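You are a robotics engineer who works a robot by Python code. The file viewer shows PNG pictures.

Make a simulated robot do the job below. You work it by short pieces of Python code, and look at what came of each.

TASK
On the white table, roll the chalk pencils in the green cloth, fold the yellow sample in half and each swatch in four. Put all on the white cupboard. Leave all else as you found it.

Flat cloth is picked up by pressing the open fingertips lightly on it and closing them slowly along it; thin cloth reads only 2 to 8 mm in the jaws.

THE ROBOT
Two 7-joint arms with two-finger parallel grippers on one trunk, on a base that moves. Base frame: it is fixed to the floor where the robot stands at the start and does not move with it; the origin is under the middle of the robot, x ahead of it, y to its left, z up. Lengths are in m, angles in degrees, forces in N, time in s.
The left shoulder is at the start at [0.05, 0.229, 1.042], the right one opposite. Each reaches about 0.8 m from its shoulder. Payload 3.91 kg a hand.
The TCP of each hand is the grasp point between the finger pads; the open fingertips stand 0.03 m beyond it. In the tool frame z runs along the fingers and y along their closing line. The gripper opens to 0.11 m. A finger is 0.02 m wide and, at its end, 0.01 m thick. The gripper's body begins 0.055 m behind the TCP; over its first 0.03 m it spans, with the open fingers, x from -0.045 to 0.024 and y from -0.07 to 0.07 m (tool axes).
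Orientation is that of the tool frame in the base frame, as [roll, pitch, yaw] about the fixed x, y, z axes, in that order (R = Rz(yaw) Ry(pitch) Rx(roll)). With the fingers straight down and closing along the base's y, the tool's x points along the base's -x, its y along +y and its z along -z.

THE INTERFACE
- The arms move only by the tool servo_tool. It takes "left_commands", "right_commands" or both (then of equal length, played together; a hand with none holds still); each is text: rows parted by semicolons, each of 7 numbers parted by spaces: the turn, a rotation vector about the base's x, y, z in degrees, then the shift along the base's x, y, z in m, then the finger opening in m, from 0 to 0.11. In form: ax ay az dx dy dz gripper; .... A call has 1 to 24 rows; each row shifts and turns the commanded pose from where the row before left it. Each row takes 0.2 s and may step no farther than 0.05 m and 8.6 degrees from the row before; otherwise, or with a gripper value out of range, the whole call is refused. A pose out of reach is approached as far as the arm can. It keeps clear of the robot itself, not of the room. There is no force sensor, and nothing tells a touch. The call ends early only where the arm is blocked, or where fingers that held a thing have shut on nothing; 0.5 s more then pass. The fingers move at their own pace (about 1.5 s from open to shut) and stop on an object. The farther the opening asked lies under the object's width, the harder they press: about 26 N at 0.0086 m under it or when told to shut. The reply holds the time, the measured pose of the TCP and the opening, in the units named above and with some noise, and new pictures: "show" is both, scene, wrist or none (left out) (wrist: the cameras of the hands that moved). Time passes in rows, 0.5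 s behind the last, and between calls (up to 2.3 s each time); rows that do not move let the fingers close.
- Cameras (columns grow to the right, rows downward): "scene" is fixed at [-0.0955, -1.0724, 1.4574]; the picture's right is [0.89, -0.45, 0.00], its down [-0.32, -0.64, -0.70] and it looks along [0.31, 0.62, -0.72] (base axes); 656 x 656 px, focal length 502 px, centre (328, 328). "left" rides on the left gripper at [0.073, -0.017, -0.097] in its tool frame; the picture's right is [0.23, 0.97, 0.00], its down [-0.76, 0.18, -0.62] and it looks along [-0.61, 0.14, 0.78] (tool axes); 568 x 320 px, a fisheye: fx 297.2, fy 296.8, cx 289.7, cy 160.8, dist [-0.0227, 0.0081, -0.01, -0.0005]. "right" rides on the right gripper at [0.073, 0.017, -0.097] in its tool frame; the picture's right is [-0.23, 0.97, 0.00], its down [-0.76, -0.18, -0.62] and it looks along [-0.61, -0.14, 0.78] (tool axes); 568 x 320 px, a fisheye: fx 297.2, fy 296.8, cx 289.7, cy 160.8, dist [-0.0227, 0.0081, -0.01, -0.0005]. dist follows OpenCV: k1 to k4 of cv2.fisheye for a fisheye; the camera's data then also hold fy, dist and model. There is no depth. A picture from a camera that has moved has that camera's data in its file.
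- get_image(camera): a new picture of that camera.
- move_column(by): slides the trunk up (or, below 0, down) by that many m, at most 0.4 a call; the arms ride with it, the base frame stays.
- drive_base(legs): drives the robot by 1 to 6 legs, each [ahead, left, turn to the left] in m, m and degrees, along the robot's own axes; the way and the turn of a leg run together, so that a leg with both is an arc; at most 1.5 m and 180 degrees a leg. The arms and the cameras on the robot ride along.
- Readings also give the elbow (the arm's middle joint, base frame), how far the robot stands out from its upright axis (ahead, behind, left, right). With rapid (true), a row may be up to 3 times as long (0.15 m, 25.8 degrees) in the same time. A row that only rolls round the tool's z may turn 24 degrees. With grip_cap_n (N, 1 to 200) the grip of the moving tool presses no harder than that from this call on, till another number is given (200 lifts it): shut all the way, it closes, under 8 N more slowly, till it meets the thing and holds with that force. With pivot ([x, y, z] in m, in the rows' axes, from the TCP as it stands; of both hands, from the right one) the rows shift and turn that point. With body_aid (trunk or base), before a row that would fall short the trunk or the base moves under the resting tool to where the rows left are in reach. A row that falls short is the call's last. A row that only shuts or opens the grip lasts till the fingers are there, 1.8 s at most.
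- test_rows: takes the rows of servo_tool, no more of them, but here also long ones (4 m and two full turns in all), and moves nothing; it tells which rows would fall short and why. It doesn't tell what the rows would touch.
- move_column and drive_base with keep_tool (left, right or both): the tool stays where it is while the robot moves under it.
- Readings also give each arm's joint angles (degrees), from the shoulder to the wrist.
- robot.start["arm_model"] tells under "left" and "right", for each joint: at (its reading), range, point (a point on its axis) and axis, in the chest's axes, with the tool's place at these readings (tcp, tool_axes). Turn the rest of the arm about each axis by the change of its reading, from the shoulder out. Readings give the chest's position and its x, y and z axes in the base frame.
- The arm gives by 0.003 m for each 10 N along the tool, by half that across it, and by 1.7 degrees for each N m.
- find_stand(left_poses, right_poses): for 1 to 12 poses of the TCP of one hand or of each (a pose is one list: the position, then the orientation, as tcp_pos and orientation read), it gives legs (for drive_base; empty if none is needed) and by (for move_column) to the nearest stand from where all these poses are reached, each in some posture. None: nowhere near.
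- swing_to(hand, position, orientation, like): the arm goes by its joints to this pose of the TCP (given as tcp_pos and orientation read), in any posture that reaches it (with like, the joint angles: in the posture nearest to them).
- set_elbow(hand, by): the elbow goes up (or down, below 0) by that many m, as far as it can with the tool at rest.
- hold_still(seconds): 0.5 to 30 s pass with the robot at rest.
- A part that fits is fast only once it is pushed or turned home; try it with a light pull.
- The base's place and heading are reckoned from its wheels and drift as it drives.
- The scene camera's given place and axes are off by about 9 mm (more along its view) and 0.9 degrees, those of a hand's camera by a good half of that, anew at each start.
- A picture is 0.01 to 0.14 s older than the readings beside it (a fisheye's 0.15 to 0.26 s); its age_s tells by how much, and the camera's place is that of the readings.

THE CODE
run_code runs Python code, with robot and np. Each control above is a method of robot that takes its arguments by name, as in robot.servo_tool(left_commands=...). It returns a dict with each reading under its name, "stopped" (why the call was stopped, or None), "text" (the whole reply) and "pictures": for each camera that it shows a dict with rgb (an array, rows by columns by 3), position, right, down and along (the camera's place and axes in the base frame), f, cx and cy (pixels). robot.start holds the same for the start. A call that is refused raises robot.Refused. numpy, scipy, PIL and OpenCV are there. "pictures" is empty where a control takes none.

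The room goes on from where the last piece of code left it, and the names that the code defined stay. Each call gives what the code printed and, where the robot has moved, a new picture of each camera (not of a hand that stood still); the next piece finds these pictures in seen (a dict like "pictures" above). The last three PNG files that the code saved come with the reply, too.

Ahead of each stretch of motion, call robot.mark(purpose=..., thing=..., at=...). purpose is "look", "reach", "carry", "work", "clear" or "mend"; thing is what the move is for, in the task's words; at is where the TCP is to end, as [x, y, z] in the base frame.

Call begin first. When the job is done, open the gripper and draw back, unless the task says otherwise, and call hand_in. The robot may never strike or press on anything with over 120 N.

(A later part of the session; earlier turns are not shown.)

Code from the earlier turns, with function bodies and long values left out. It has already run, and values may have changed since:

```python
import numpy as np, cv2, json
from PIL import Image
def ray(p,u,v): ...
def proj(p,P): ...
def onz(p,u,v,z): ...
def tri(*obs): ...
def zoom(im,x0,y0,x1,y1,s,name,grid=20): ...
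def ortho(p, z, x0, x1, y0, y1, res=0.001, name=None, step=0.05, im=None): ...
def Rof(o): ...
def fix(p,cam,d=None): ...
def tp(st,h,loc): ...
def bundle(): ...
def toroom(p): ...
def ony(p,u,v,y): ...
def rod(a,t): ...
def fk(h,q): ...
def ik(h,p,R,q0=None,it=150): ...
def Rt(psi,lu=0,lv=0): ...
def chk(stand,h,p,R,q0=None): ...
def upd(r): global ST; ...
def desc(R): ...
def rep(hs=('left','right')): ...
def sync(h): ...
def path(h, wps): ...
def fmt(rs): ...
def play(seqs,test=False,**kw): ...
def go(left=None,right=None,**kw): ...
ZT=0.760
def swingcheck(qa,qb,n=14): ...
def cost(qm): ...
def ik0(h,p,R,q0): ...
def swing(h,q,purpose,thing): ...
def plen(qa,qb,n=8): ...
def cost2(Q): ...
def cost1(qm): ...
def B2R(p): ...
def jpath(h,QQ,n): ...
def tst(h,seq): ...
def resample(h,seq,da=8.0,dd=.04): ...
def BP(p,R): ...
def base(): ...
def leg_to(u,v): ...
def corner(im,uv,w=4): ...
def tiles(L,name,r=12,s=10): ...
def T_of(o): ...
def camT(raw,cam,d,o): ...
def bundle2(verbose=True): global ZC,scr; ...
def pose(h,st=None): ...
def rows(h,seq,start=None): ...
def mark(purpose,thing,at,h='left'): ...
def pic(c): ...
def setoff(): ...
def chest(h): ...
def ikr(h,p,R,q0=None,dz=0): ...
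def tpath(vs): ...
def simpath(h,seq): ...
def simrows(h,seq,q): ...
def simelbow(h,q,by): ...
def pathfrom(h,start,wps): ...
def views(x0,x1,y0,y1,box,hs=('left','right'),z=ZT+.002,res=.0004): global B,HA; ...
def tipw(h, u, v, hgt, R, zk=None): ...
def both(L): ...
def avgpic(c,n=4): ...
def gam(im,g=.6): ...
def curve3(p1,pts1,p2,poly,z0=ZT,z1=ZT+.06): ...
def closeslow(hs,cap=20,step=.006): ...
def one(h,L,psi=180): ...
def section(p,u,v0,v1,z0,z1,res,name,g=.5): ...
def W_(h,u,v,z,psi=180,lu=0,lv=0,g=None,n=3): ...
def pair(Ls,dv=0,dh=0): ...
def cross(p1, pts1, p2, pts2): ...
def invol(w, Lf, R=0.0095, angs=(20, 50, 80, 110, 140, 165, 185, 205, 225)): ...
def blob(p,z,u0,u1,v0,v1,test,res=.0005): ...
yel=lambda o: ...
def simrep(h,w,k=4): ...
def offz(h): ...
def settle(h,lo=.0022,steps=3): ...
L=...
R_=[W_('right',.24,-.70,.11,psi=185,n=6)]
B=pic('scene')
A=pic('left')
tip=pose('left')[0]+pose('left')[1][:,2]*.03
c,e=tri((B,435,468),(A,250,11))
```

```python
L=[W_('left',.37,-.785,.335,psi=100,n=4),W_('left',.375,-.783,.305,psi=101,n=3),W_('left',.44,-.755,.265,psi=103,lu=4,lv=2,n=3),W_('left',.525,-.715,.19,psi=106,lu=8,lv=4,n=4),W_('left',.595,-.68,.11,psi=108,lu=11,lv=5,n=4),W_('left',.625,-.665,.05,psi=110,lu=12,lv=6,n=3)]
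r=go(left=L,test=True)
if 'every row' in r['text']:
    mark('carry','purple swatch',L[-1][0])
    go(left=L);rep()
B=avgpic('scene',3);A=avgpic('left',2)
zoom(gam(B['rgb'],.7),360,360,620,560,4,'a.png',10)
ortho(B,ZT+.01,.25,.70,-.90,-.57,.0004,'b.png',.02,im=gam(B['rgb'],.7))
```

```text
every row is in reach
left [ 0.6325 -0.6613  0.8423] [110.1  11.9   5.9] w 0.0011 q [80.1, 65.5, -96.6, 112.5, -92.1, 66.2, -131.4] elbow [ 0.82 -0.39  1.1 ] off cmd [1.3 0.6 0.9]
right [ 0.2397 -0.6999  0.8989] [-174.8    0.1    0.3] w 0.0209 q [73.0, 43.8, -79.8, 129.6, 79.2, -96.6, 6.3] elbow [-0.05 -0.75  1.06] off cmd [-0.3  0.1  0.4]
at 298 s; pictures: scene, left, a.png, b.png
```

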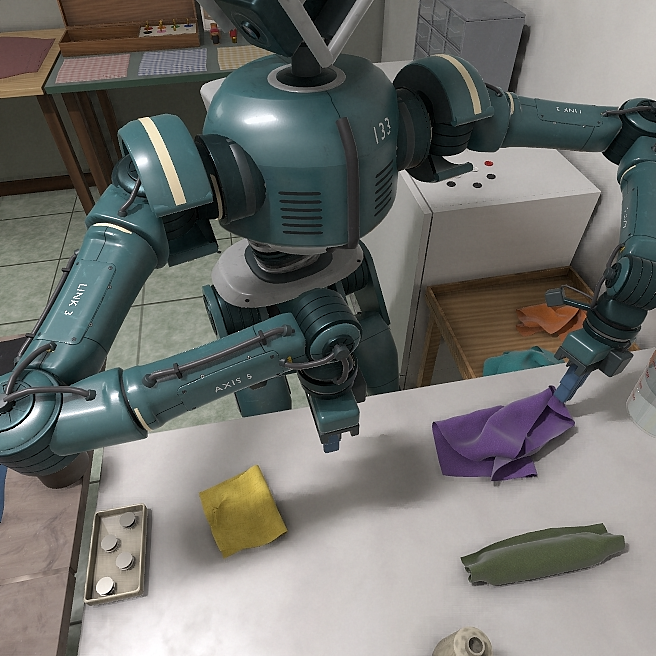

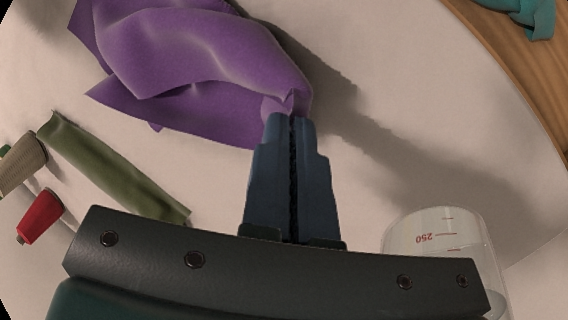

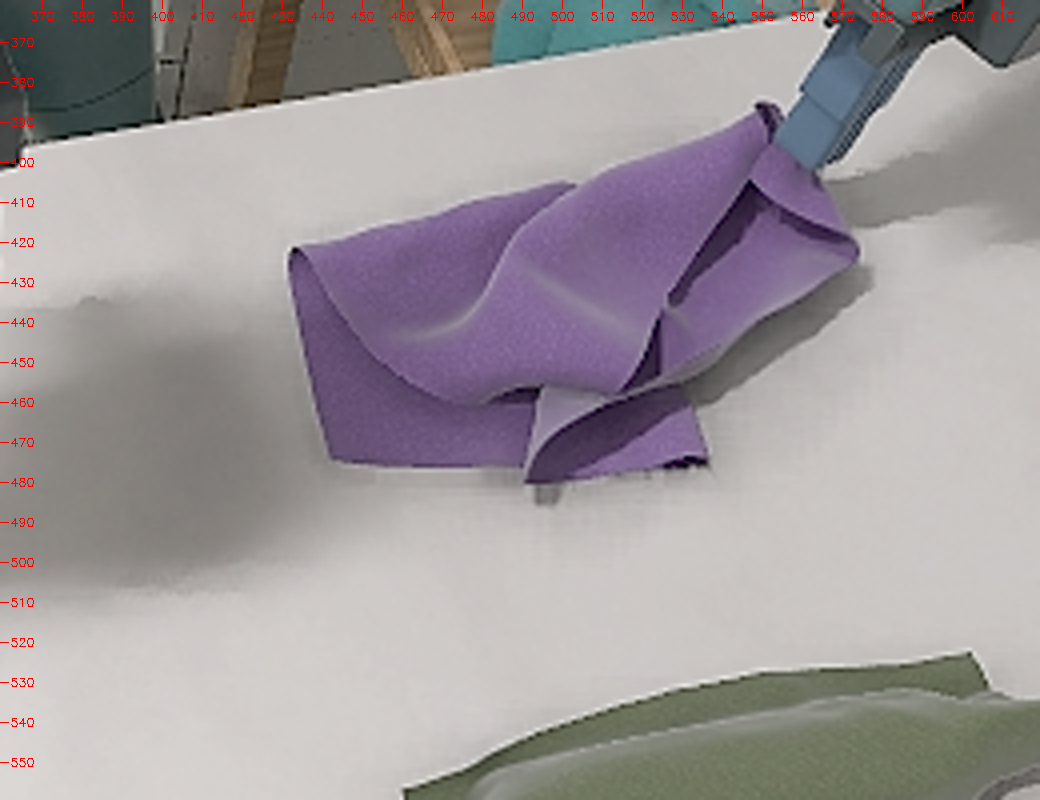

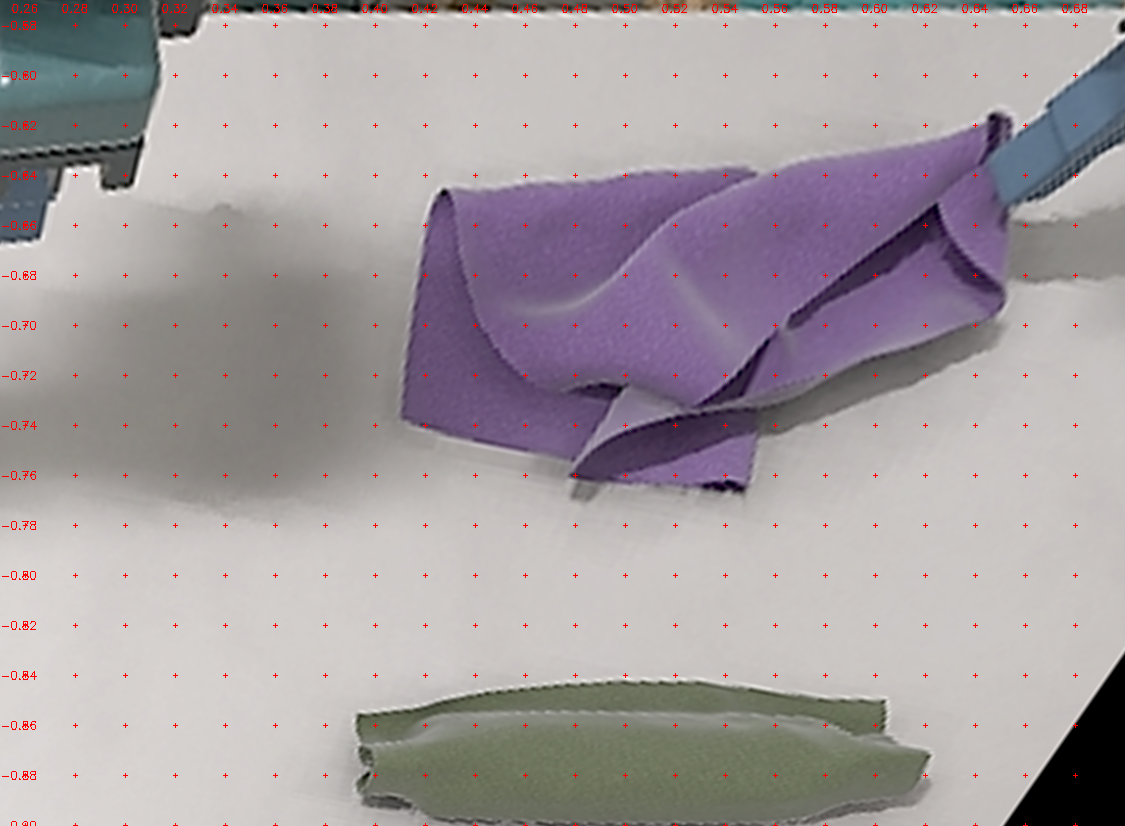

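```python
for px in[(490.5,480),(442,474),(536,476),(510,460),(530,455.5),(495,457),(574,423),(547,404)]:
    print(px,[tuple(np.round(proj(A,onz(B,*px,z)[None])[0]).astype(int).tolist()) for z in(.76,.775,.79,.805)])
zoom(gam(A['rgb'],.6),60,0,340,170,4,'a.png',10)
zoom(gam(B['rgb'],.55),470,430,560,495,12,'b.png',10)
```

```text
(490.5, 480) [(114, 79), (97, 88), (80, 97), (64, 107)]
(442, 474) [(73, 25), (58, 34), (43, 44), (28, 54)]
(536, 476) [(171, 127), (152, 136), (133, 146), (115, 155)]
(510, 460) [(157, 81), (137, 91), (117, 101), (97, 112)]
(530, 455.5) [(190, 103), (169, 112), (148, 123), (126, 134)]
(495, 457) [(141, 59), (122, 69), (102, 79), (82, 90)]
(574, 423) [(324, 140), (302, 150), (278, 162), (252, 174)]
(547, 404) [(333, 74), (309, 83), (281, 94), (251, 107)]
at 298 s; pictures: a.png, b.png
```

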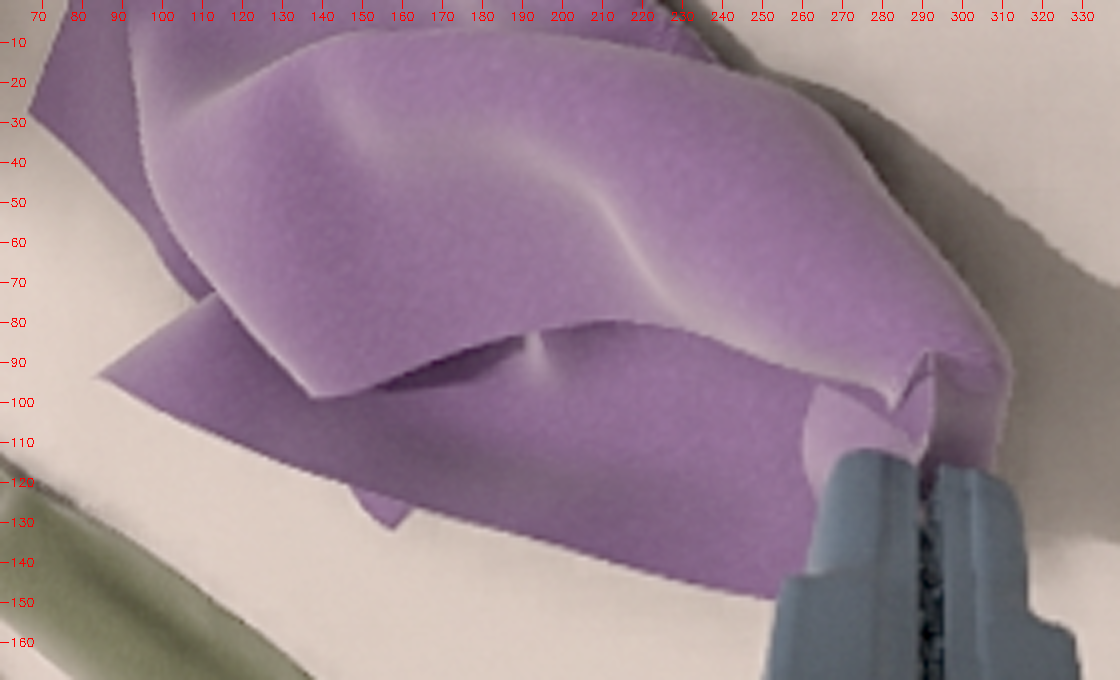

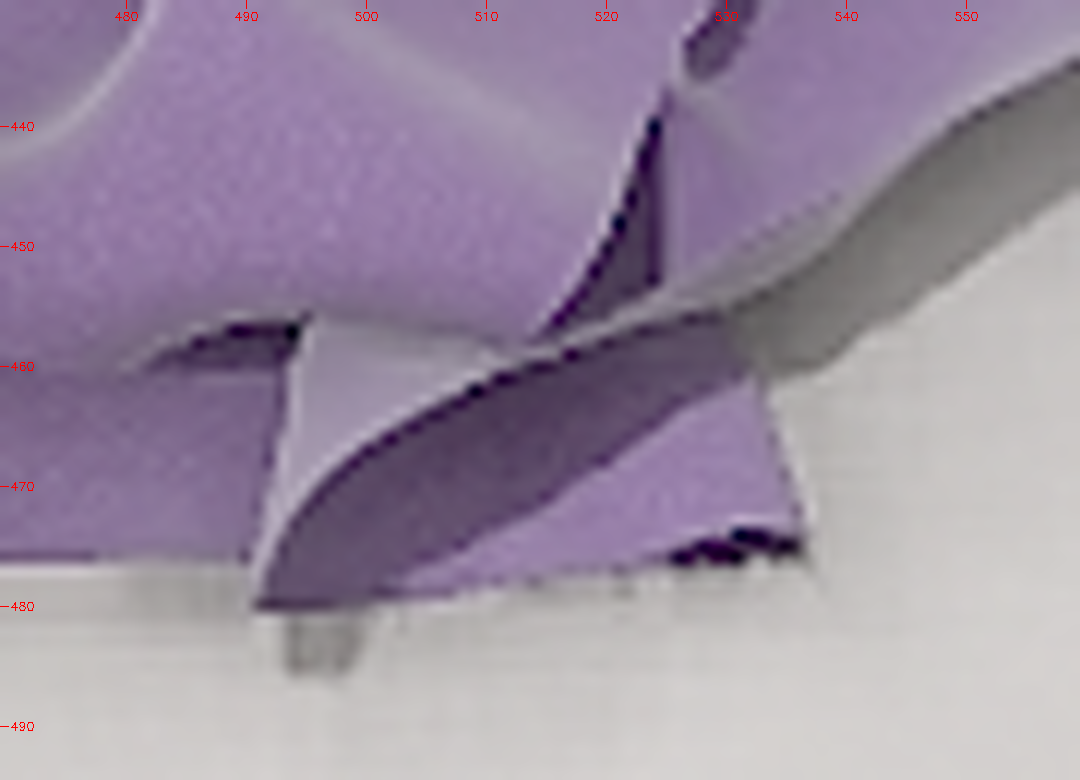

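```python
print(tri((A,138,98.5),(B,513.5,458.3)))
print('e2');cross(A,[(150,96.5),(165,92),(190,83),(210,79.5),(240,86),(270,95)],B,[(513.5,458),(519,451),(522,444),(525,436.5),(527,432),(536,419),(548,402),(551,392)])
print('e3');cross(A,[(130,91),(120,80),(110,68),(100,53),(95,35),(92,5)],B,[(513.5,458.3),(505,457),(495,455.7),(488,457),(480,460.5),(472,460),(462,455),(452,447),(443,436),(436,424)])
print('under');cross(A,[(100,101),(130,115),(160,124),(200,137)],B,[(490.5,480),(494,472),(500,466),(510,460),(520,457),(530,454),(545,443),(570,427)])
```

```text
(array([ 0.5224, -0.738 ,  0.7796]), [0.000842266674883972, 0.000842266674884043])
e2
(150, 96.5) [ 0.533  -0.7294  0.78  ] 0.0
(165, 92) [ 0.5416 -0.7214  0.7753] 0.0
(190, 83) [ 0.5536 -0.7094  0.7653] 0.0
(210, 79.5) [ 0.567  -0.6948  0.769 ] 0.0
(240, 86) [ 0.589  -0.6785  0.7811] 0.0
(270, 95) [ 0.6075 -0.6655  0.7925] 0.0
e3
(130, 91) [ 0.5147 -0.7358  0.781 ] 0.0
(120, 80) [ 0.503  -0.7319  0.7817] 0.0001
(110, 68) [ 0.4899 -0.7287  0.7811] 0.0001
(100, 53) [ 0.47   -0.728   0.7744] 0.0001
(95, 35) [ 0.4565 -0.7184  0.7711] 0.0001
(92, 5) [ 0.4422 -0.697   0.769 ] 0.0
under
(100, 101) [ 0.4971 -0.7501  0.7952] 0.0
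(130, 115) [ 0.5277 -0.7438  0.7936] 0.0
(160, 124) [ 0.5525 -0.7369  0.7896] 0.0001
(200, 137) [ 0.5841 -0.7243  0.7902] 0.0002
at 298 s; pictures: none, as the robot has not moved
```

```python
L=[W_('left',.59,-.68,.15,psi=120,lu=8,lv=4,n=4),W_('left',.53,-.71,.28,psi=138,lu=3,lv=1,n=4),W_('left',.50,-.72,.37,psi=152,n=5)]
r=go(left=L,test=True)
if 'every row' in r['text']:
    mark('carry','purple swatch',L[-1][0])
    go(left=L);rep()
upd(robot.hold_still(seconds=1.0))
B=pic('scene');A=pic('left')
zoom(gam(B['rgb'],.7),436,250,656,500,4,'a.png',10)
zoom(gam(A['rgb'],.7),190,0,380,160,6,'b.png',10)
```

```text
every row is in reach
left [ 0.5003 -0.7191  1.1639] [152.    0.    0.2] w 0.0011 q [121.0, 30.0, -89.4, 91.5, -62.2, 104.6, -70.0] elbow [ 0.71 -0.52  1.27] off cmd [0.3 0.9 1.7]
right [ 0.2397 -0.6999  0.8989] [-174.8    0.1    0.3] w 0.0209 q [73.0, 43.8, -79.8, 129.6, 79.1, -96.5, 6.3] elbow [-0.05 -0.75  1.06] off cmd [-0.3  0.1  0.4]
at 302 s; pictures: scene, left, a.png, b.png
```

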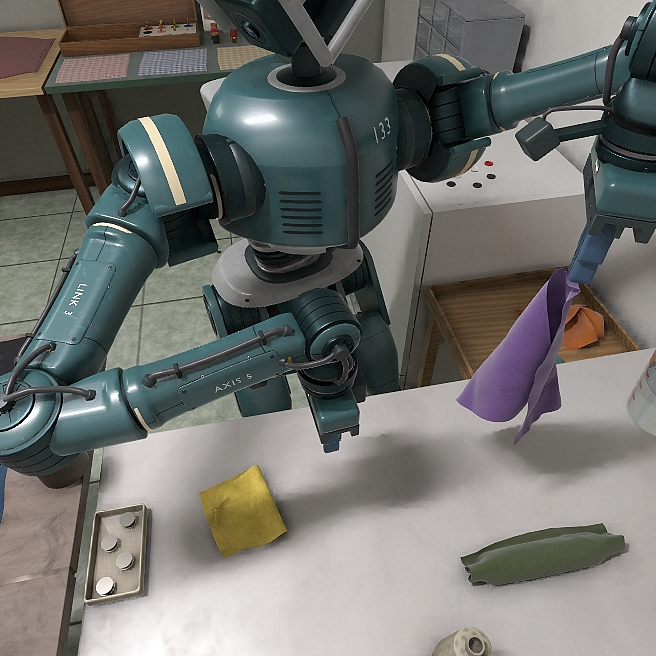

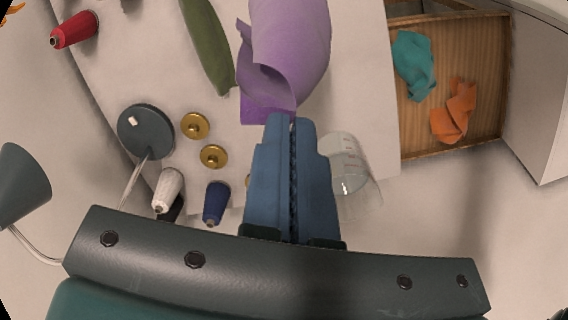

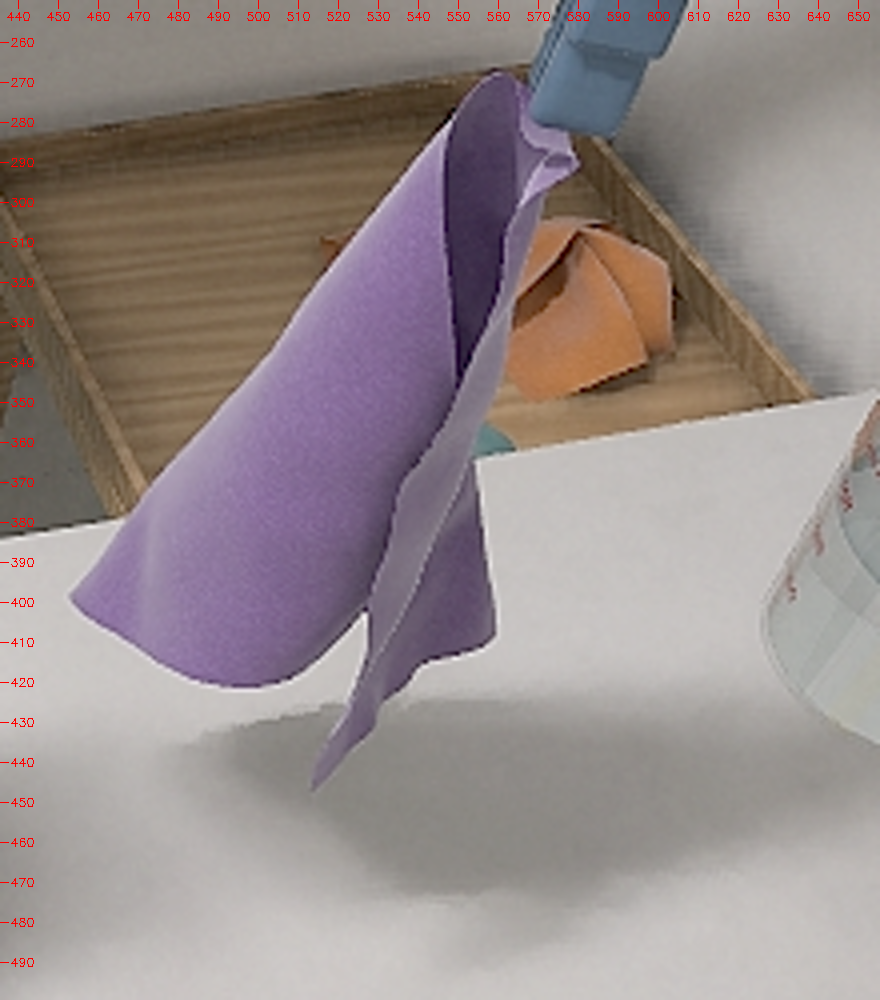

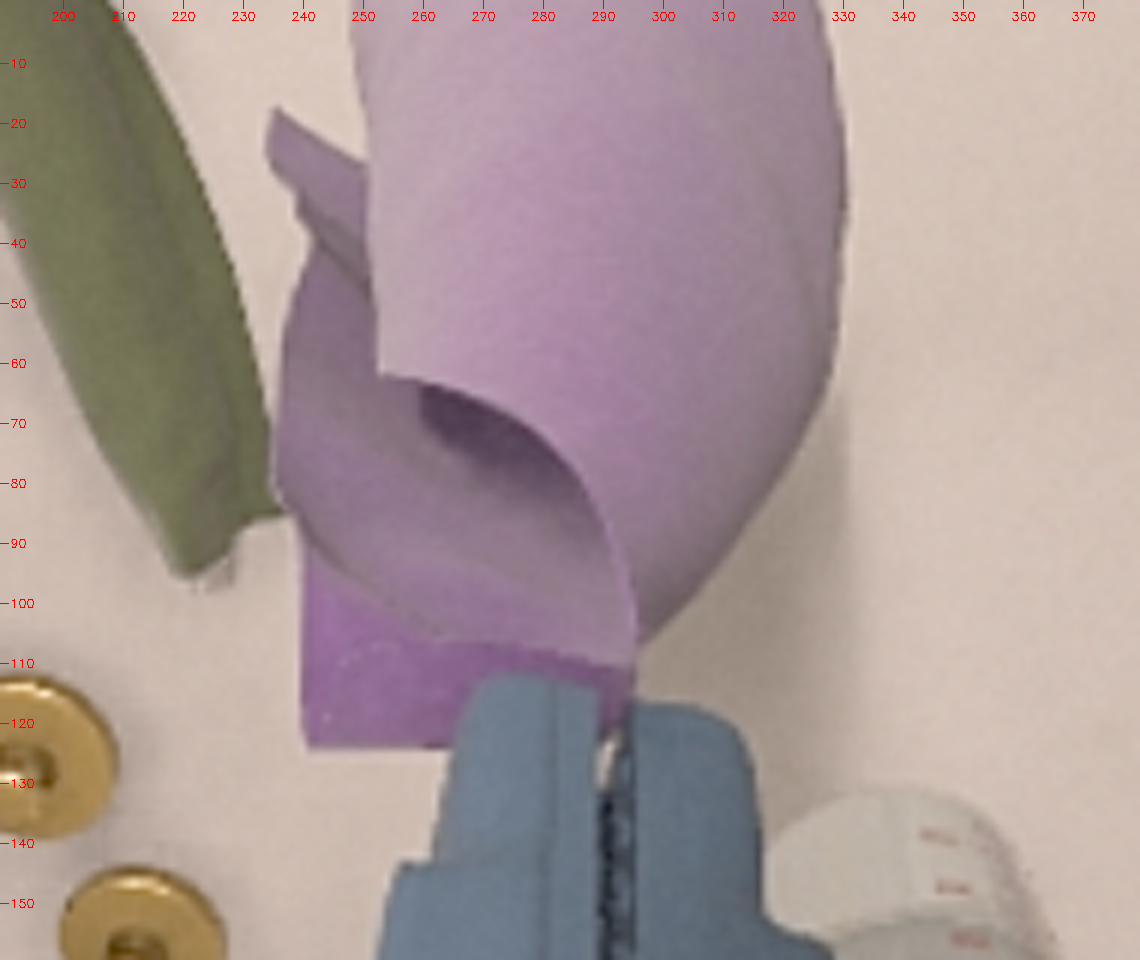

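```python
print('c2',tri((B,513.5,447),(A,235.5,17.5)))
print('bottom edge');cross(A,[(242,22),(250,27)],B,[(513.5,447),(522,437),(529,432),(531,426),(540,416),(550,414),(559,409)])
print('e1');cross(A,[(233.5,24),(239,33),(242,41),(237,55),(235.5,75)],B,[(513.5,447),(521,433),(528,424),(537,402),(546,380),(553,362),(560,340),(564,318),(570,298)])
print('e1b');cross(A,[(233.5,24),(239,33),(242,41),(237,55),(235.5,75)],B,[(513.5,447),(519,433),(526,416),(528,400),(535,372),(549,350),(559,325),(562,308),(568,293)])
for px in[(10,143),(50,195),(15,225),(62,265)]:
    o,d=ray(A,*px);print(px,[np.round(o+d*(v-o[1])/d[1],2) for v in(-.92,-1.0,-1.08)])
```

```text
c2 (array([ 0.468 , -0.7788,  0.9005]), [0.001200184997029347, 0.0012001849970292285])
bottom edge
(242, 22) [ 0.4758 -0.7738  0.8943] 0.0
(250, 27) [ 0.4856 -0.7668  0.8916] 0.0001
e1
(233.5, 24) [ 0.471  -0.778   0.9222] 0.0
(239, 33) [ 0.4808 -0.7719  0.9375] 0.0001
(242, 41) [ 0.4854 -0.7657  0.9633] 0.0
(237, 55) [ 0.4857 -0.7622  1.0141] 0.0
(235.5, 75) [ 0.4871 -0.755   1.0642] 0.0
e1b
(233.5, 24) [ 0.4701 -0.7764  0.929 ] 0.0
(239, 33) [ 0.4746 -0.7638  0.9725] 0.0
(242, 41) [ 0.4751 -0.7541  1.0135] 0.0
(237, 55) [ 0.4777 -0.7539  1.0454] 0.0001
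(235.5, 75) [ 0.4816 -0.75    1.081 ] 0.0001
(10, 143) [array([ 0.45, -0.92,  1.14]), array([ 0.45, -1.  ,  1.1 ]), array([ 0.46, -1.08,  1.05])]
(50, 195) [array([ 0.5 , -0.92,  1.14]), array([ 0.53, -1.  ,  1.09]), array([ 0.56, -1.08,  1.05])]
(15, 225) [array([ 0.49, -0.92,  1.18]), array([ 0.51, -1.  ,  1.15]), array([ 0.54, -1.08,  1.12])]
(62, 265) [array([ 0.54, -0.92,  1.17]), array([ 0.59, -1.  ,  1.14]), array([ 0.63, -1.08,  1.11])]
at 302 s; pictures: none, as the robot has not moved
```

```python
def Rl(psi,L,az): return Rt(psi,L*np.cos(np.radians(az)),L*np.sin(np.radians(az)))
def TP(tip,R,g=None,n=3): return (np.array(tip,float)-R[:,2]*.03,R,g,n)
def tipof(h):
    p,R=pose(h);return p+R[:,2]*.03
L=[W_('left',.50,-.72,.37,psi=107,n=8)]
Rr=Rl(170,58,170)
R_=[TP((.32,-.715,.90),Rl(178,30,170),.03,5),TP((.39,-.731,.935),Rr,.032,5)]
r=go(left=L,right=R_,test=True);simrep('right',R_+[TP((.456,-.743,.897),Rr,None,3)],2)
```

```text
every row is in reach
right [ 71.  47. -78. 131.  77. -91.   6.] 0.0 [-0.07 -0.73  1.06]
right [ 69.  49. -75. 133.  74. -82.   8.] 0.0 [-0.08 -0.72  1.05]
right [ 66.  49. -72. 133.  68. -72.  11.] 0.0 [-0.08 -0.72  1.04]
right [ 61.  50. -69. 134.  64. -61.  13.] 0.0 [-0.09 -0.71  1.03]
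right [ 56.  50. -67. 133.  57. -51.  17.] 0.0 [-0.09 -0.7   1.01]
right [ 53.  43. -67. 128.  49. -46.  19.] 0.0 [-0.07 -0.71  0.99]
right [ 51.  35. -70. 119.  45. -45.  19.] 0.0 [-0.02 -0.71  0.97]
right [ 51.  35. -70. 119.  45. -45.  19.] 0.0 [-0.02 -0.71  0.97]
at 304 s; pictures: scene
```

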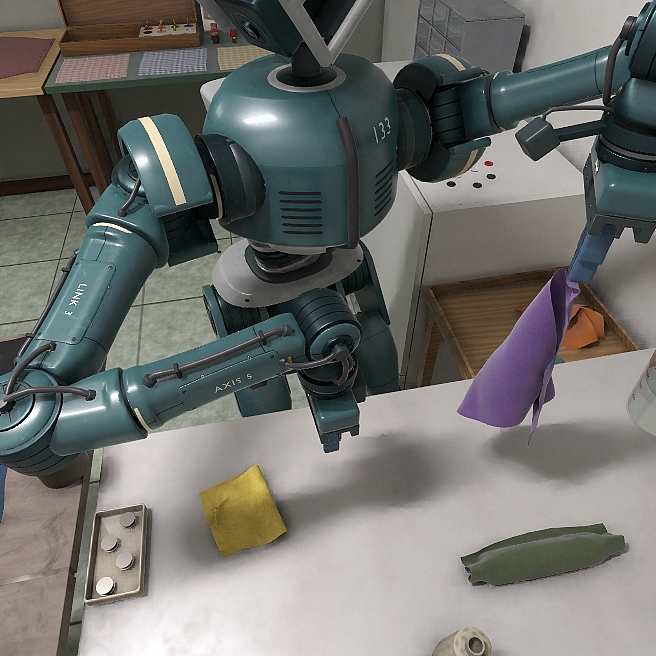

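```python
L=[W_('left',.50,-.72,.355,psi=110,n=7),W_('left',.50,-.72,.305,psi=107,n=5)]
R_=[TP((.31,-.715,.885),Rl(178,28,170),.03,6),TP((.37,-.728,.895),Rr,.036,6)]
mark('reach','purple swatch',R_[-1][0],'right')
go(left=L,right=R_);rep()
upd(robot.hold_still(seconds=1.0))
B=pic('scene');A=pic('left');A_=pic('right')
zoom(gam(B['rgb'],.7),400,280,620,520,4,'a.png',10)
zoom(gam(A['rgb'],.7),190,0,380,160,6,'b.png',10)
zoom(gam(A_['rgb'],.7),140,0,440,220,4,'c.png',10)
```

```text
left [ 0.5007 -0.7201  1.0982] [107.3   0.1   0.1] w 0.0011 q [113.1, 32.6, -89.4, 99.1, -68.6, 99.4, -111.7] elbow [ 0.73 -0.53  1.23] off cmd [ 0.7 -0.1  1. ]
right [ 0.3446 -0.7233  0.9119] [170.2 -57.5  15.4] w 0.0342 q [47.6, 53.1, -69.1, 131.8, 48.6, -38.5, 16.1] elbow [-0.11 -0.69  0.99] off cmd [-0.4  0.2  1. ]
at 308 s; pictures: scene, right, left, a.png, b.png, c.png
```

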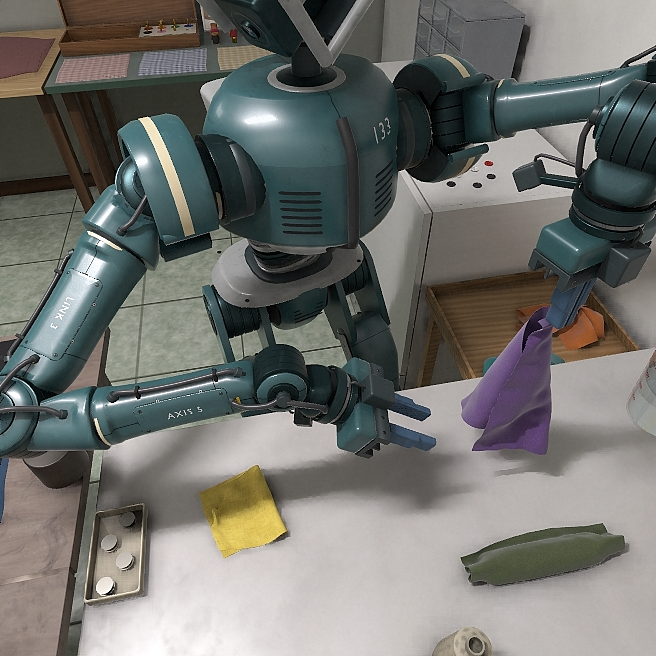

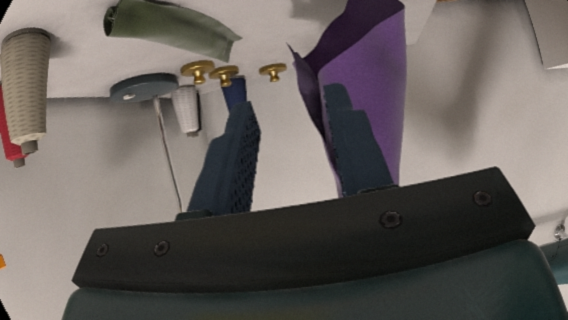

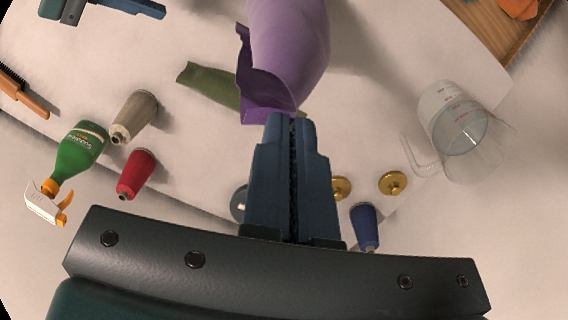

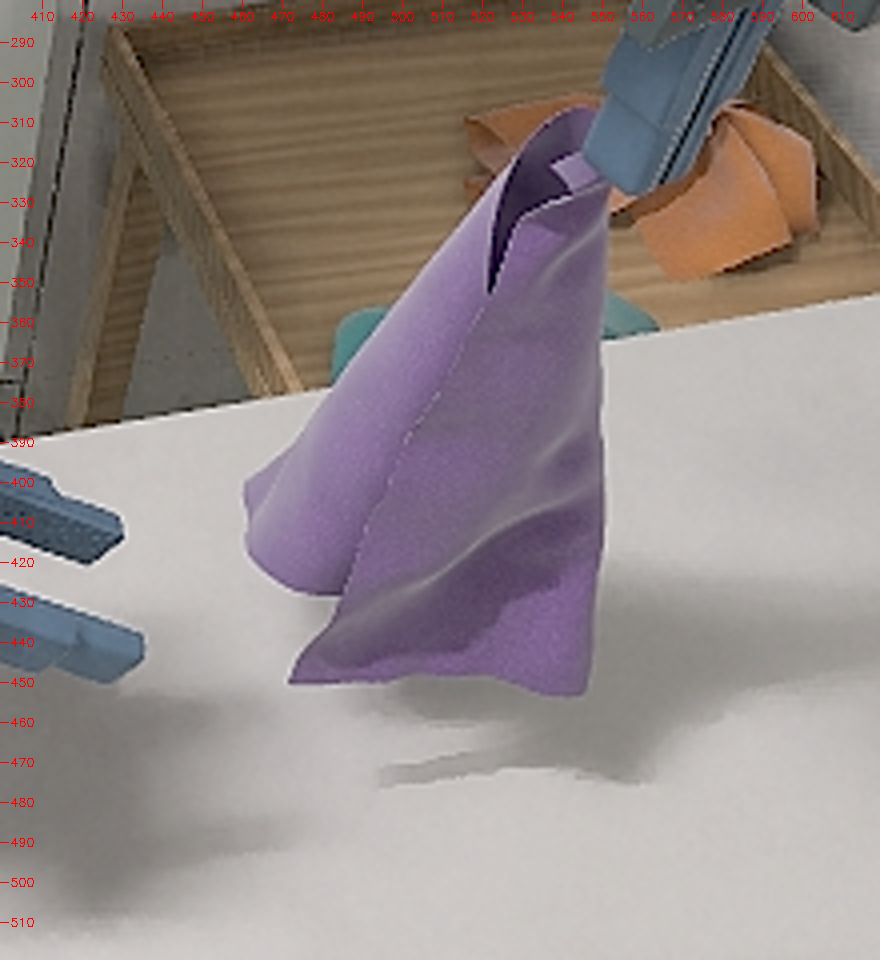

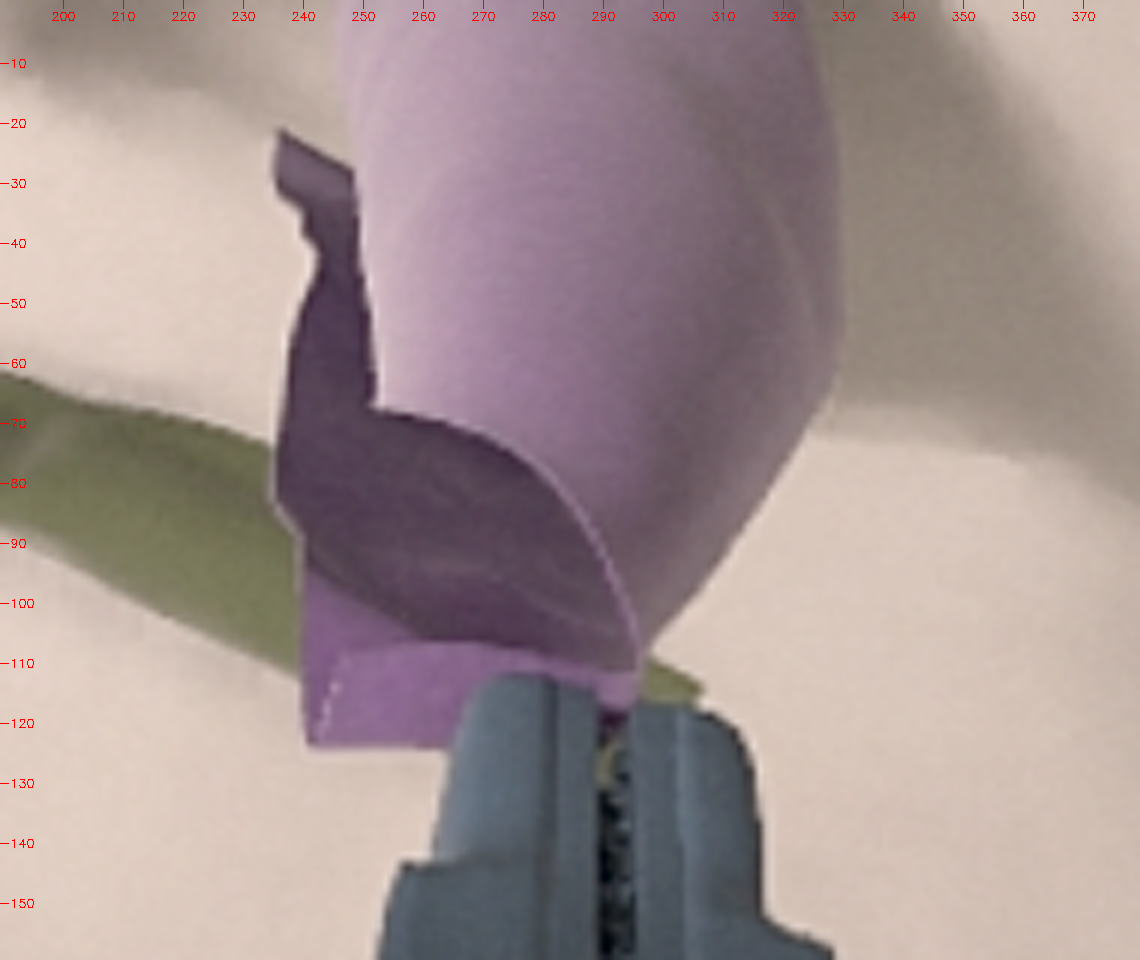

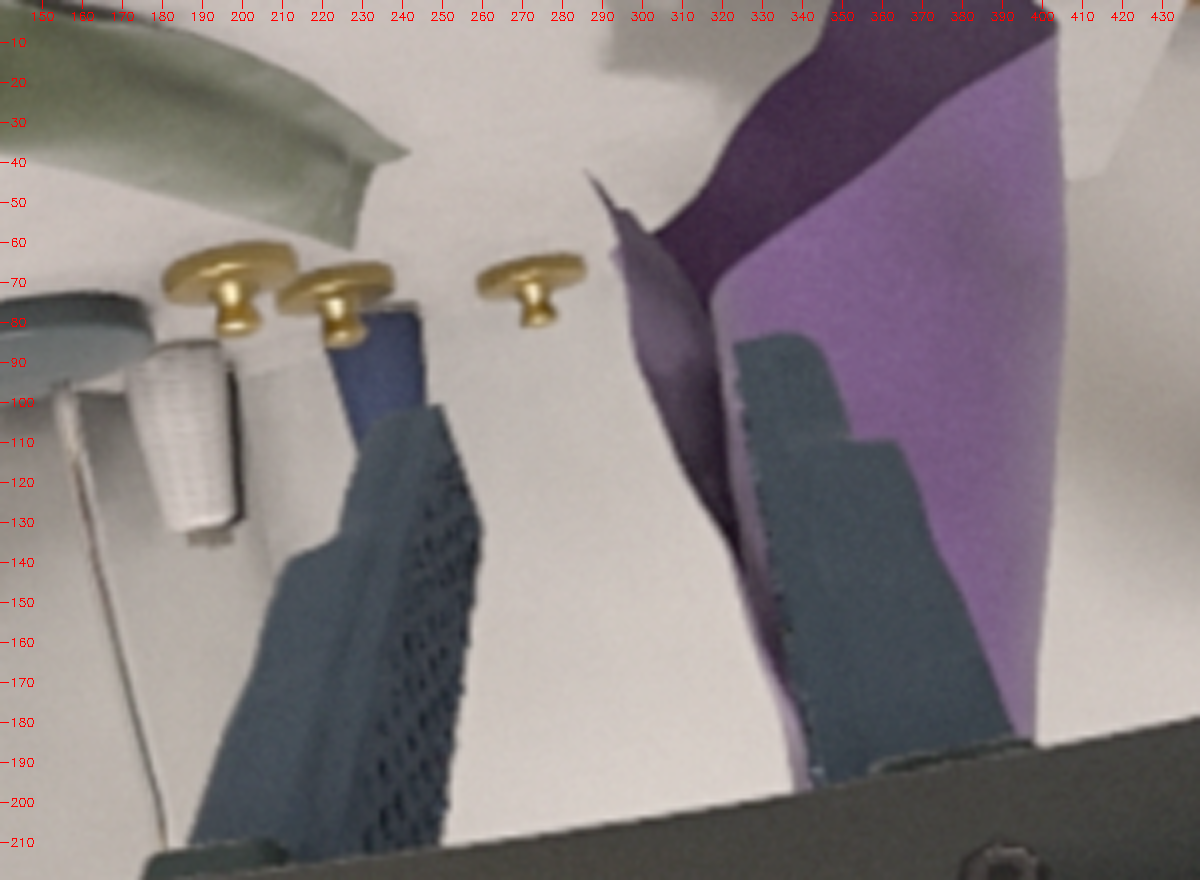

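```python
print('c2',tri((B,471.5,450),(A,236,21),(A_,286,42)),tri((B,471.5,450),(A_,286,42)))
print('bottom');cross(A_,[(290,47),(294,52),(298,53),(303,58)],B,[(471.5,450),(495,450),(505,448),(520,448),(535,452),(545,453)])
print('e1');cross(A_,[(290,50),(294,60),(296,72),(300,93),(310,117),(322,137)],B,[(471.5,450),(477,442),(484,432),(488,420),(496,400),(508,379),(522,353)])
print('cone rim');cross(A_,[(318,73),(321,67),(340,53),(360,40),(380,22),(402,8)],B,[(486,428),(478,428),(468,424),(461,415),(462,405),(461,400),(470,392)])
B2_=pic('scene');zoom(gam(B2_['rgb'],.7),440,400,560,480,6,'a.png',10)
```

```text
c2 (array([ 0.4393, -0.7418,  0.8397]), [0.000998983818416849, 0.0010128081882664834, 0.0007180027938873167]) (array([ 0.4407, -0.7416,  0.8389]), [0.00015947171379096127, 0.0001594717137908064])
bottom
(290, 47) [ 0.4659 -0.7455  0.8366] 0.0
(294, 52) [ 0.4835 -0.7472  0.8371] 0.0
(298, 53) [ 0.5245 -0.7531  0.8285] 0.0
(303, 58) [ 0.5109 -0.7483  0.8367] 0.0026
e1
(290, 50) [ 0.4435 -0.7404  0.8453] 0.0
(294, 60) [ 0.4461 -0.7395  0.8532] 0.0001
(296, 72) [ 0.4471 -0.7402  0.8625] 0.0
(300, 93) [ 0.4495 -0.7408  0.8789] 0.0001
(310, 117) [ 0.452  -0.7374  0.8983] 0.0001
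(322, 137) [ 0.4565 -0.7318  0.9154] 0.0001
cone rim
(318, 73) [ 0.4594 -0.7258  0.865 ] 0.0
(321, 67) [ 0.4511 -0.7212  0.8623] 0.0
(340, 53) [ 0.4426 -0.704   0.8566] 0.0
(360, 40) [ 0.4443 -0.6877  0.8494] 0.0001
(380, 22) [ 0.4551 -0.6692  0.8352] 0.0001
(402, 8) [ 0.4657 -0.6473  0.823 ] 0.0
at 308 s; pictures: a.png
```

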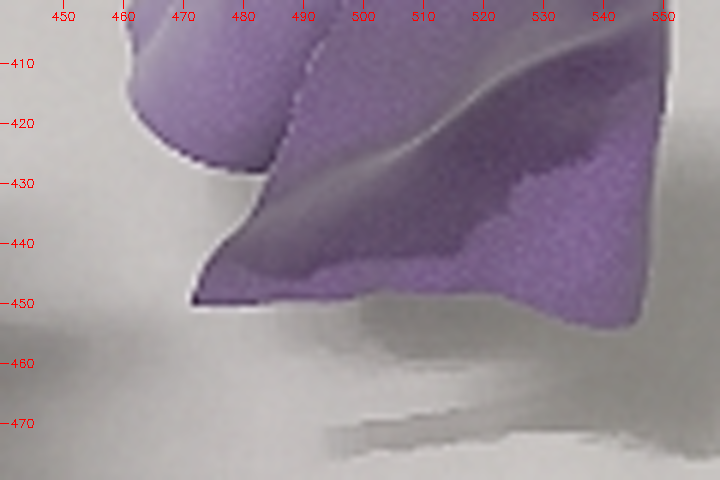

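```python
R_=[TP((.422,-.7395,.865),Rr,.025,4),TP((.466,-.7465,.843),Rr,.024,4),TP((.466,-.7465,.843),Rr,0,1)]
mark('reach','purple swatch',R_[-1][0],'right')
go(right=R_[:2]);go(right=R_[2:],grip_cap_n=20);rep()
B=pic('scene');A_=pic('right')
zoom(gam(B['rgb'],.7),400,280,620,520,4,'a.png',10)
zoom(gam(A_['rgb'],.7),140,0,440,220,4,'c.png',10)
```

```text
left [ 0.5008 -0.7202  1.0984] [107.3   0.1   0.1] w 0.0011 q [113.1, 32.6, -89.4, 99.1, -68.6, 99.4, -111.7] elbow [ 0.73 -0.53  1.23] off cmd [ 0.8 -0.2  1.2]
right [ 0.4406 -0.7417  0.8593] [170.  -57.4  15.7] w 0.0015 q [46.1, 32.5, -72.3, 113.0, 39.8, -39.3, 16.0] elbow [-0.01 -0.71  0.94] off cmd [-0.3  0.4  0.4]
at 311 s; pictures: scene, right, a.png, c.png
```

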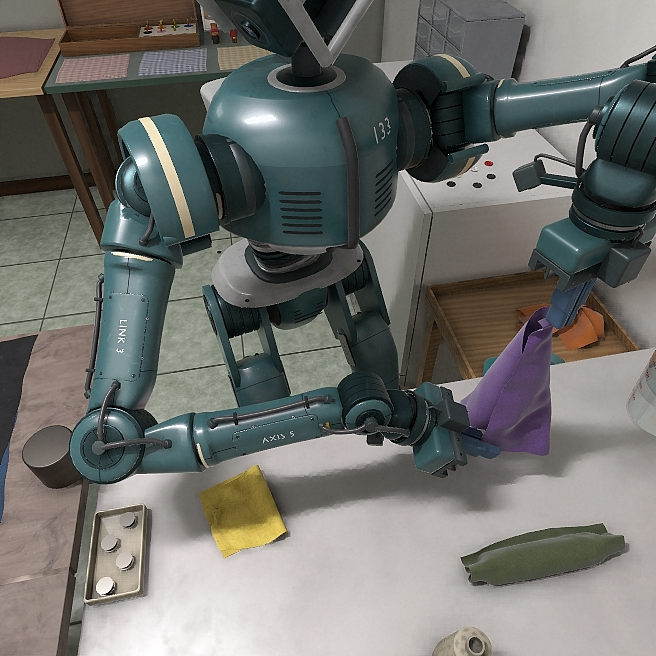

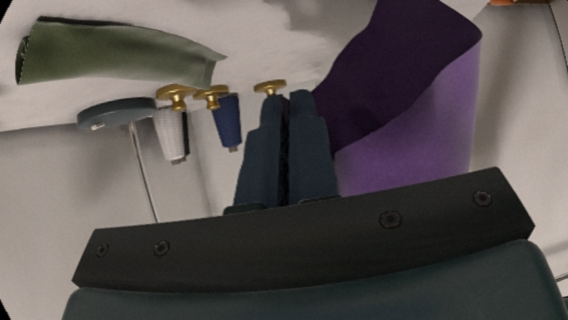

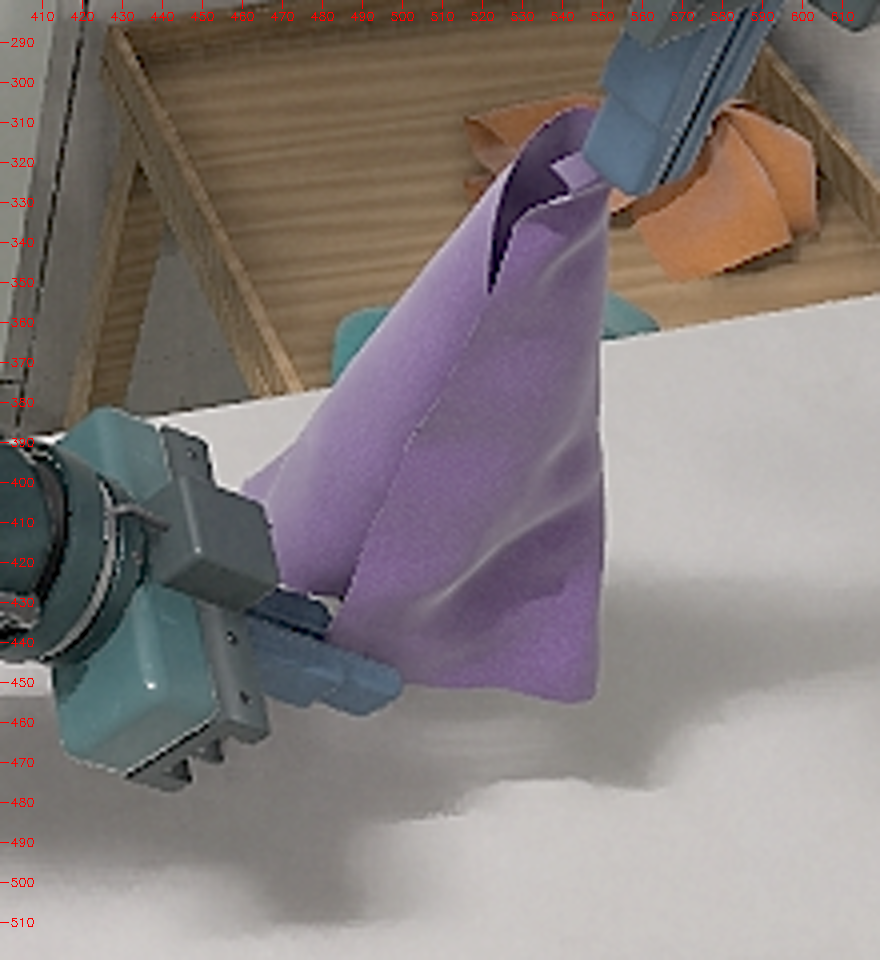

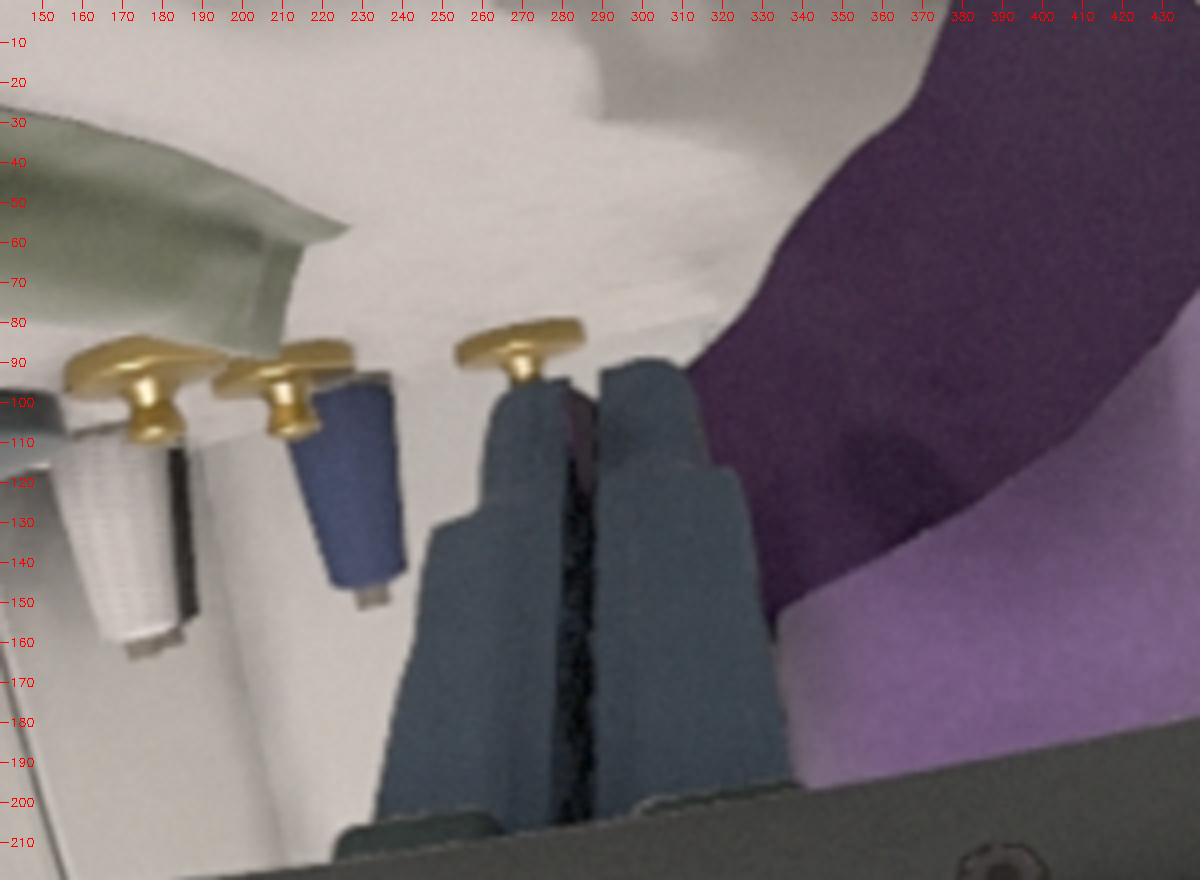

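```python
R_=[TP((.40,-.738,.905),Rl(173,42,172),None,4),TP((.335,-.715,.985),Rl(177,18,176),None,5),TP((.305,-.69,1.03),Rt(180),None,4)]
L=[TP((.505,-.715,1.07),Rt(105),None,4),TP((.512,-.703,1.05),Rt(102),None,5),TP((.52,-.69,1.03),Rt(100),None,4)]
r=go(left=L,right=R_,test=True);simrep('right',R_,3)
if 'every row' in r['text']:
    mark('work','purple swatch',R_[-1][0],'right')
    go(left=L,right=R_);rep()
B=pic('scene');A=pic('left');A_=pic('right')
zoom(gam(B['rgb'],.7),330,260,620,520,4,'a.png',10)
Image.fromarray(np.vstack([cv2.resize(gam(p['rgb'],.7),None,fx=2,fy=2,interpolation=cv2.INTER_CUBIC) for p in(A,A_)])).save('c.png')
```

```text
every row is in reach
right [ 50.  33. -73. 114.  44. -44.  15.] 0.0 [-0.02 -0.71  0.95]
right [ 62.  40. -71. 124.  61. -61.  15.] 0.0 [-0.04 -0.73  1.01]
right [ 75.  39. -68. 125.  79. -80.  15.] 0.0 [-0.03 -0.75  1.07]
right [ 86.  34. -67. 122.  93. -96.  17.] 0.0 [-0.   -0.76  1.11]
right [  93.   27.  -69.  117.  104. -109.   20.] 0.0 [ 0.03 -0.77  1.15]
right [  93.   27.  -69.  117.  104. -109.   20.] 0.0 [ 0.03 -0.77  1.15]
left [ 0.521  -0.6895  1.0609] [100.2  -0.1  -0. ] w 0.0011 q [110.5, 40.1, -90.9, 109.3, -71.1, 96.4, -117.0] elbow [ 0.76 -0.51  1.21] off cmd [1.  0.5 0.9]
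right [ 0.3048 -0.6899  1.0607] [180.    0.5   0.3] w 0.0015 q [101.8, 28.9, -77.5, 116.9, 107.6, -101.8, 18.3] elbow [ 0.03 -0.78  1.18] off cmd [-0.2  0.1  0.7]
at 314 s; pictures: scene, right, left, a.png, c.png
```

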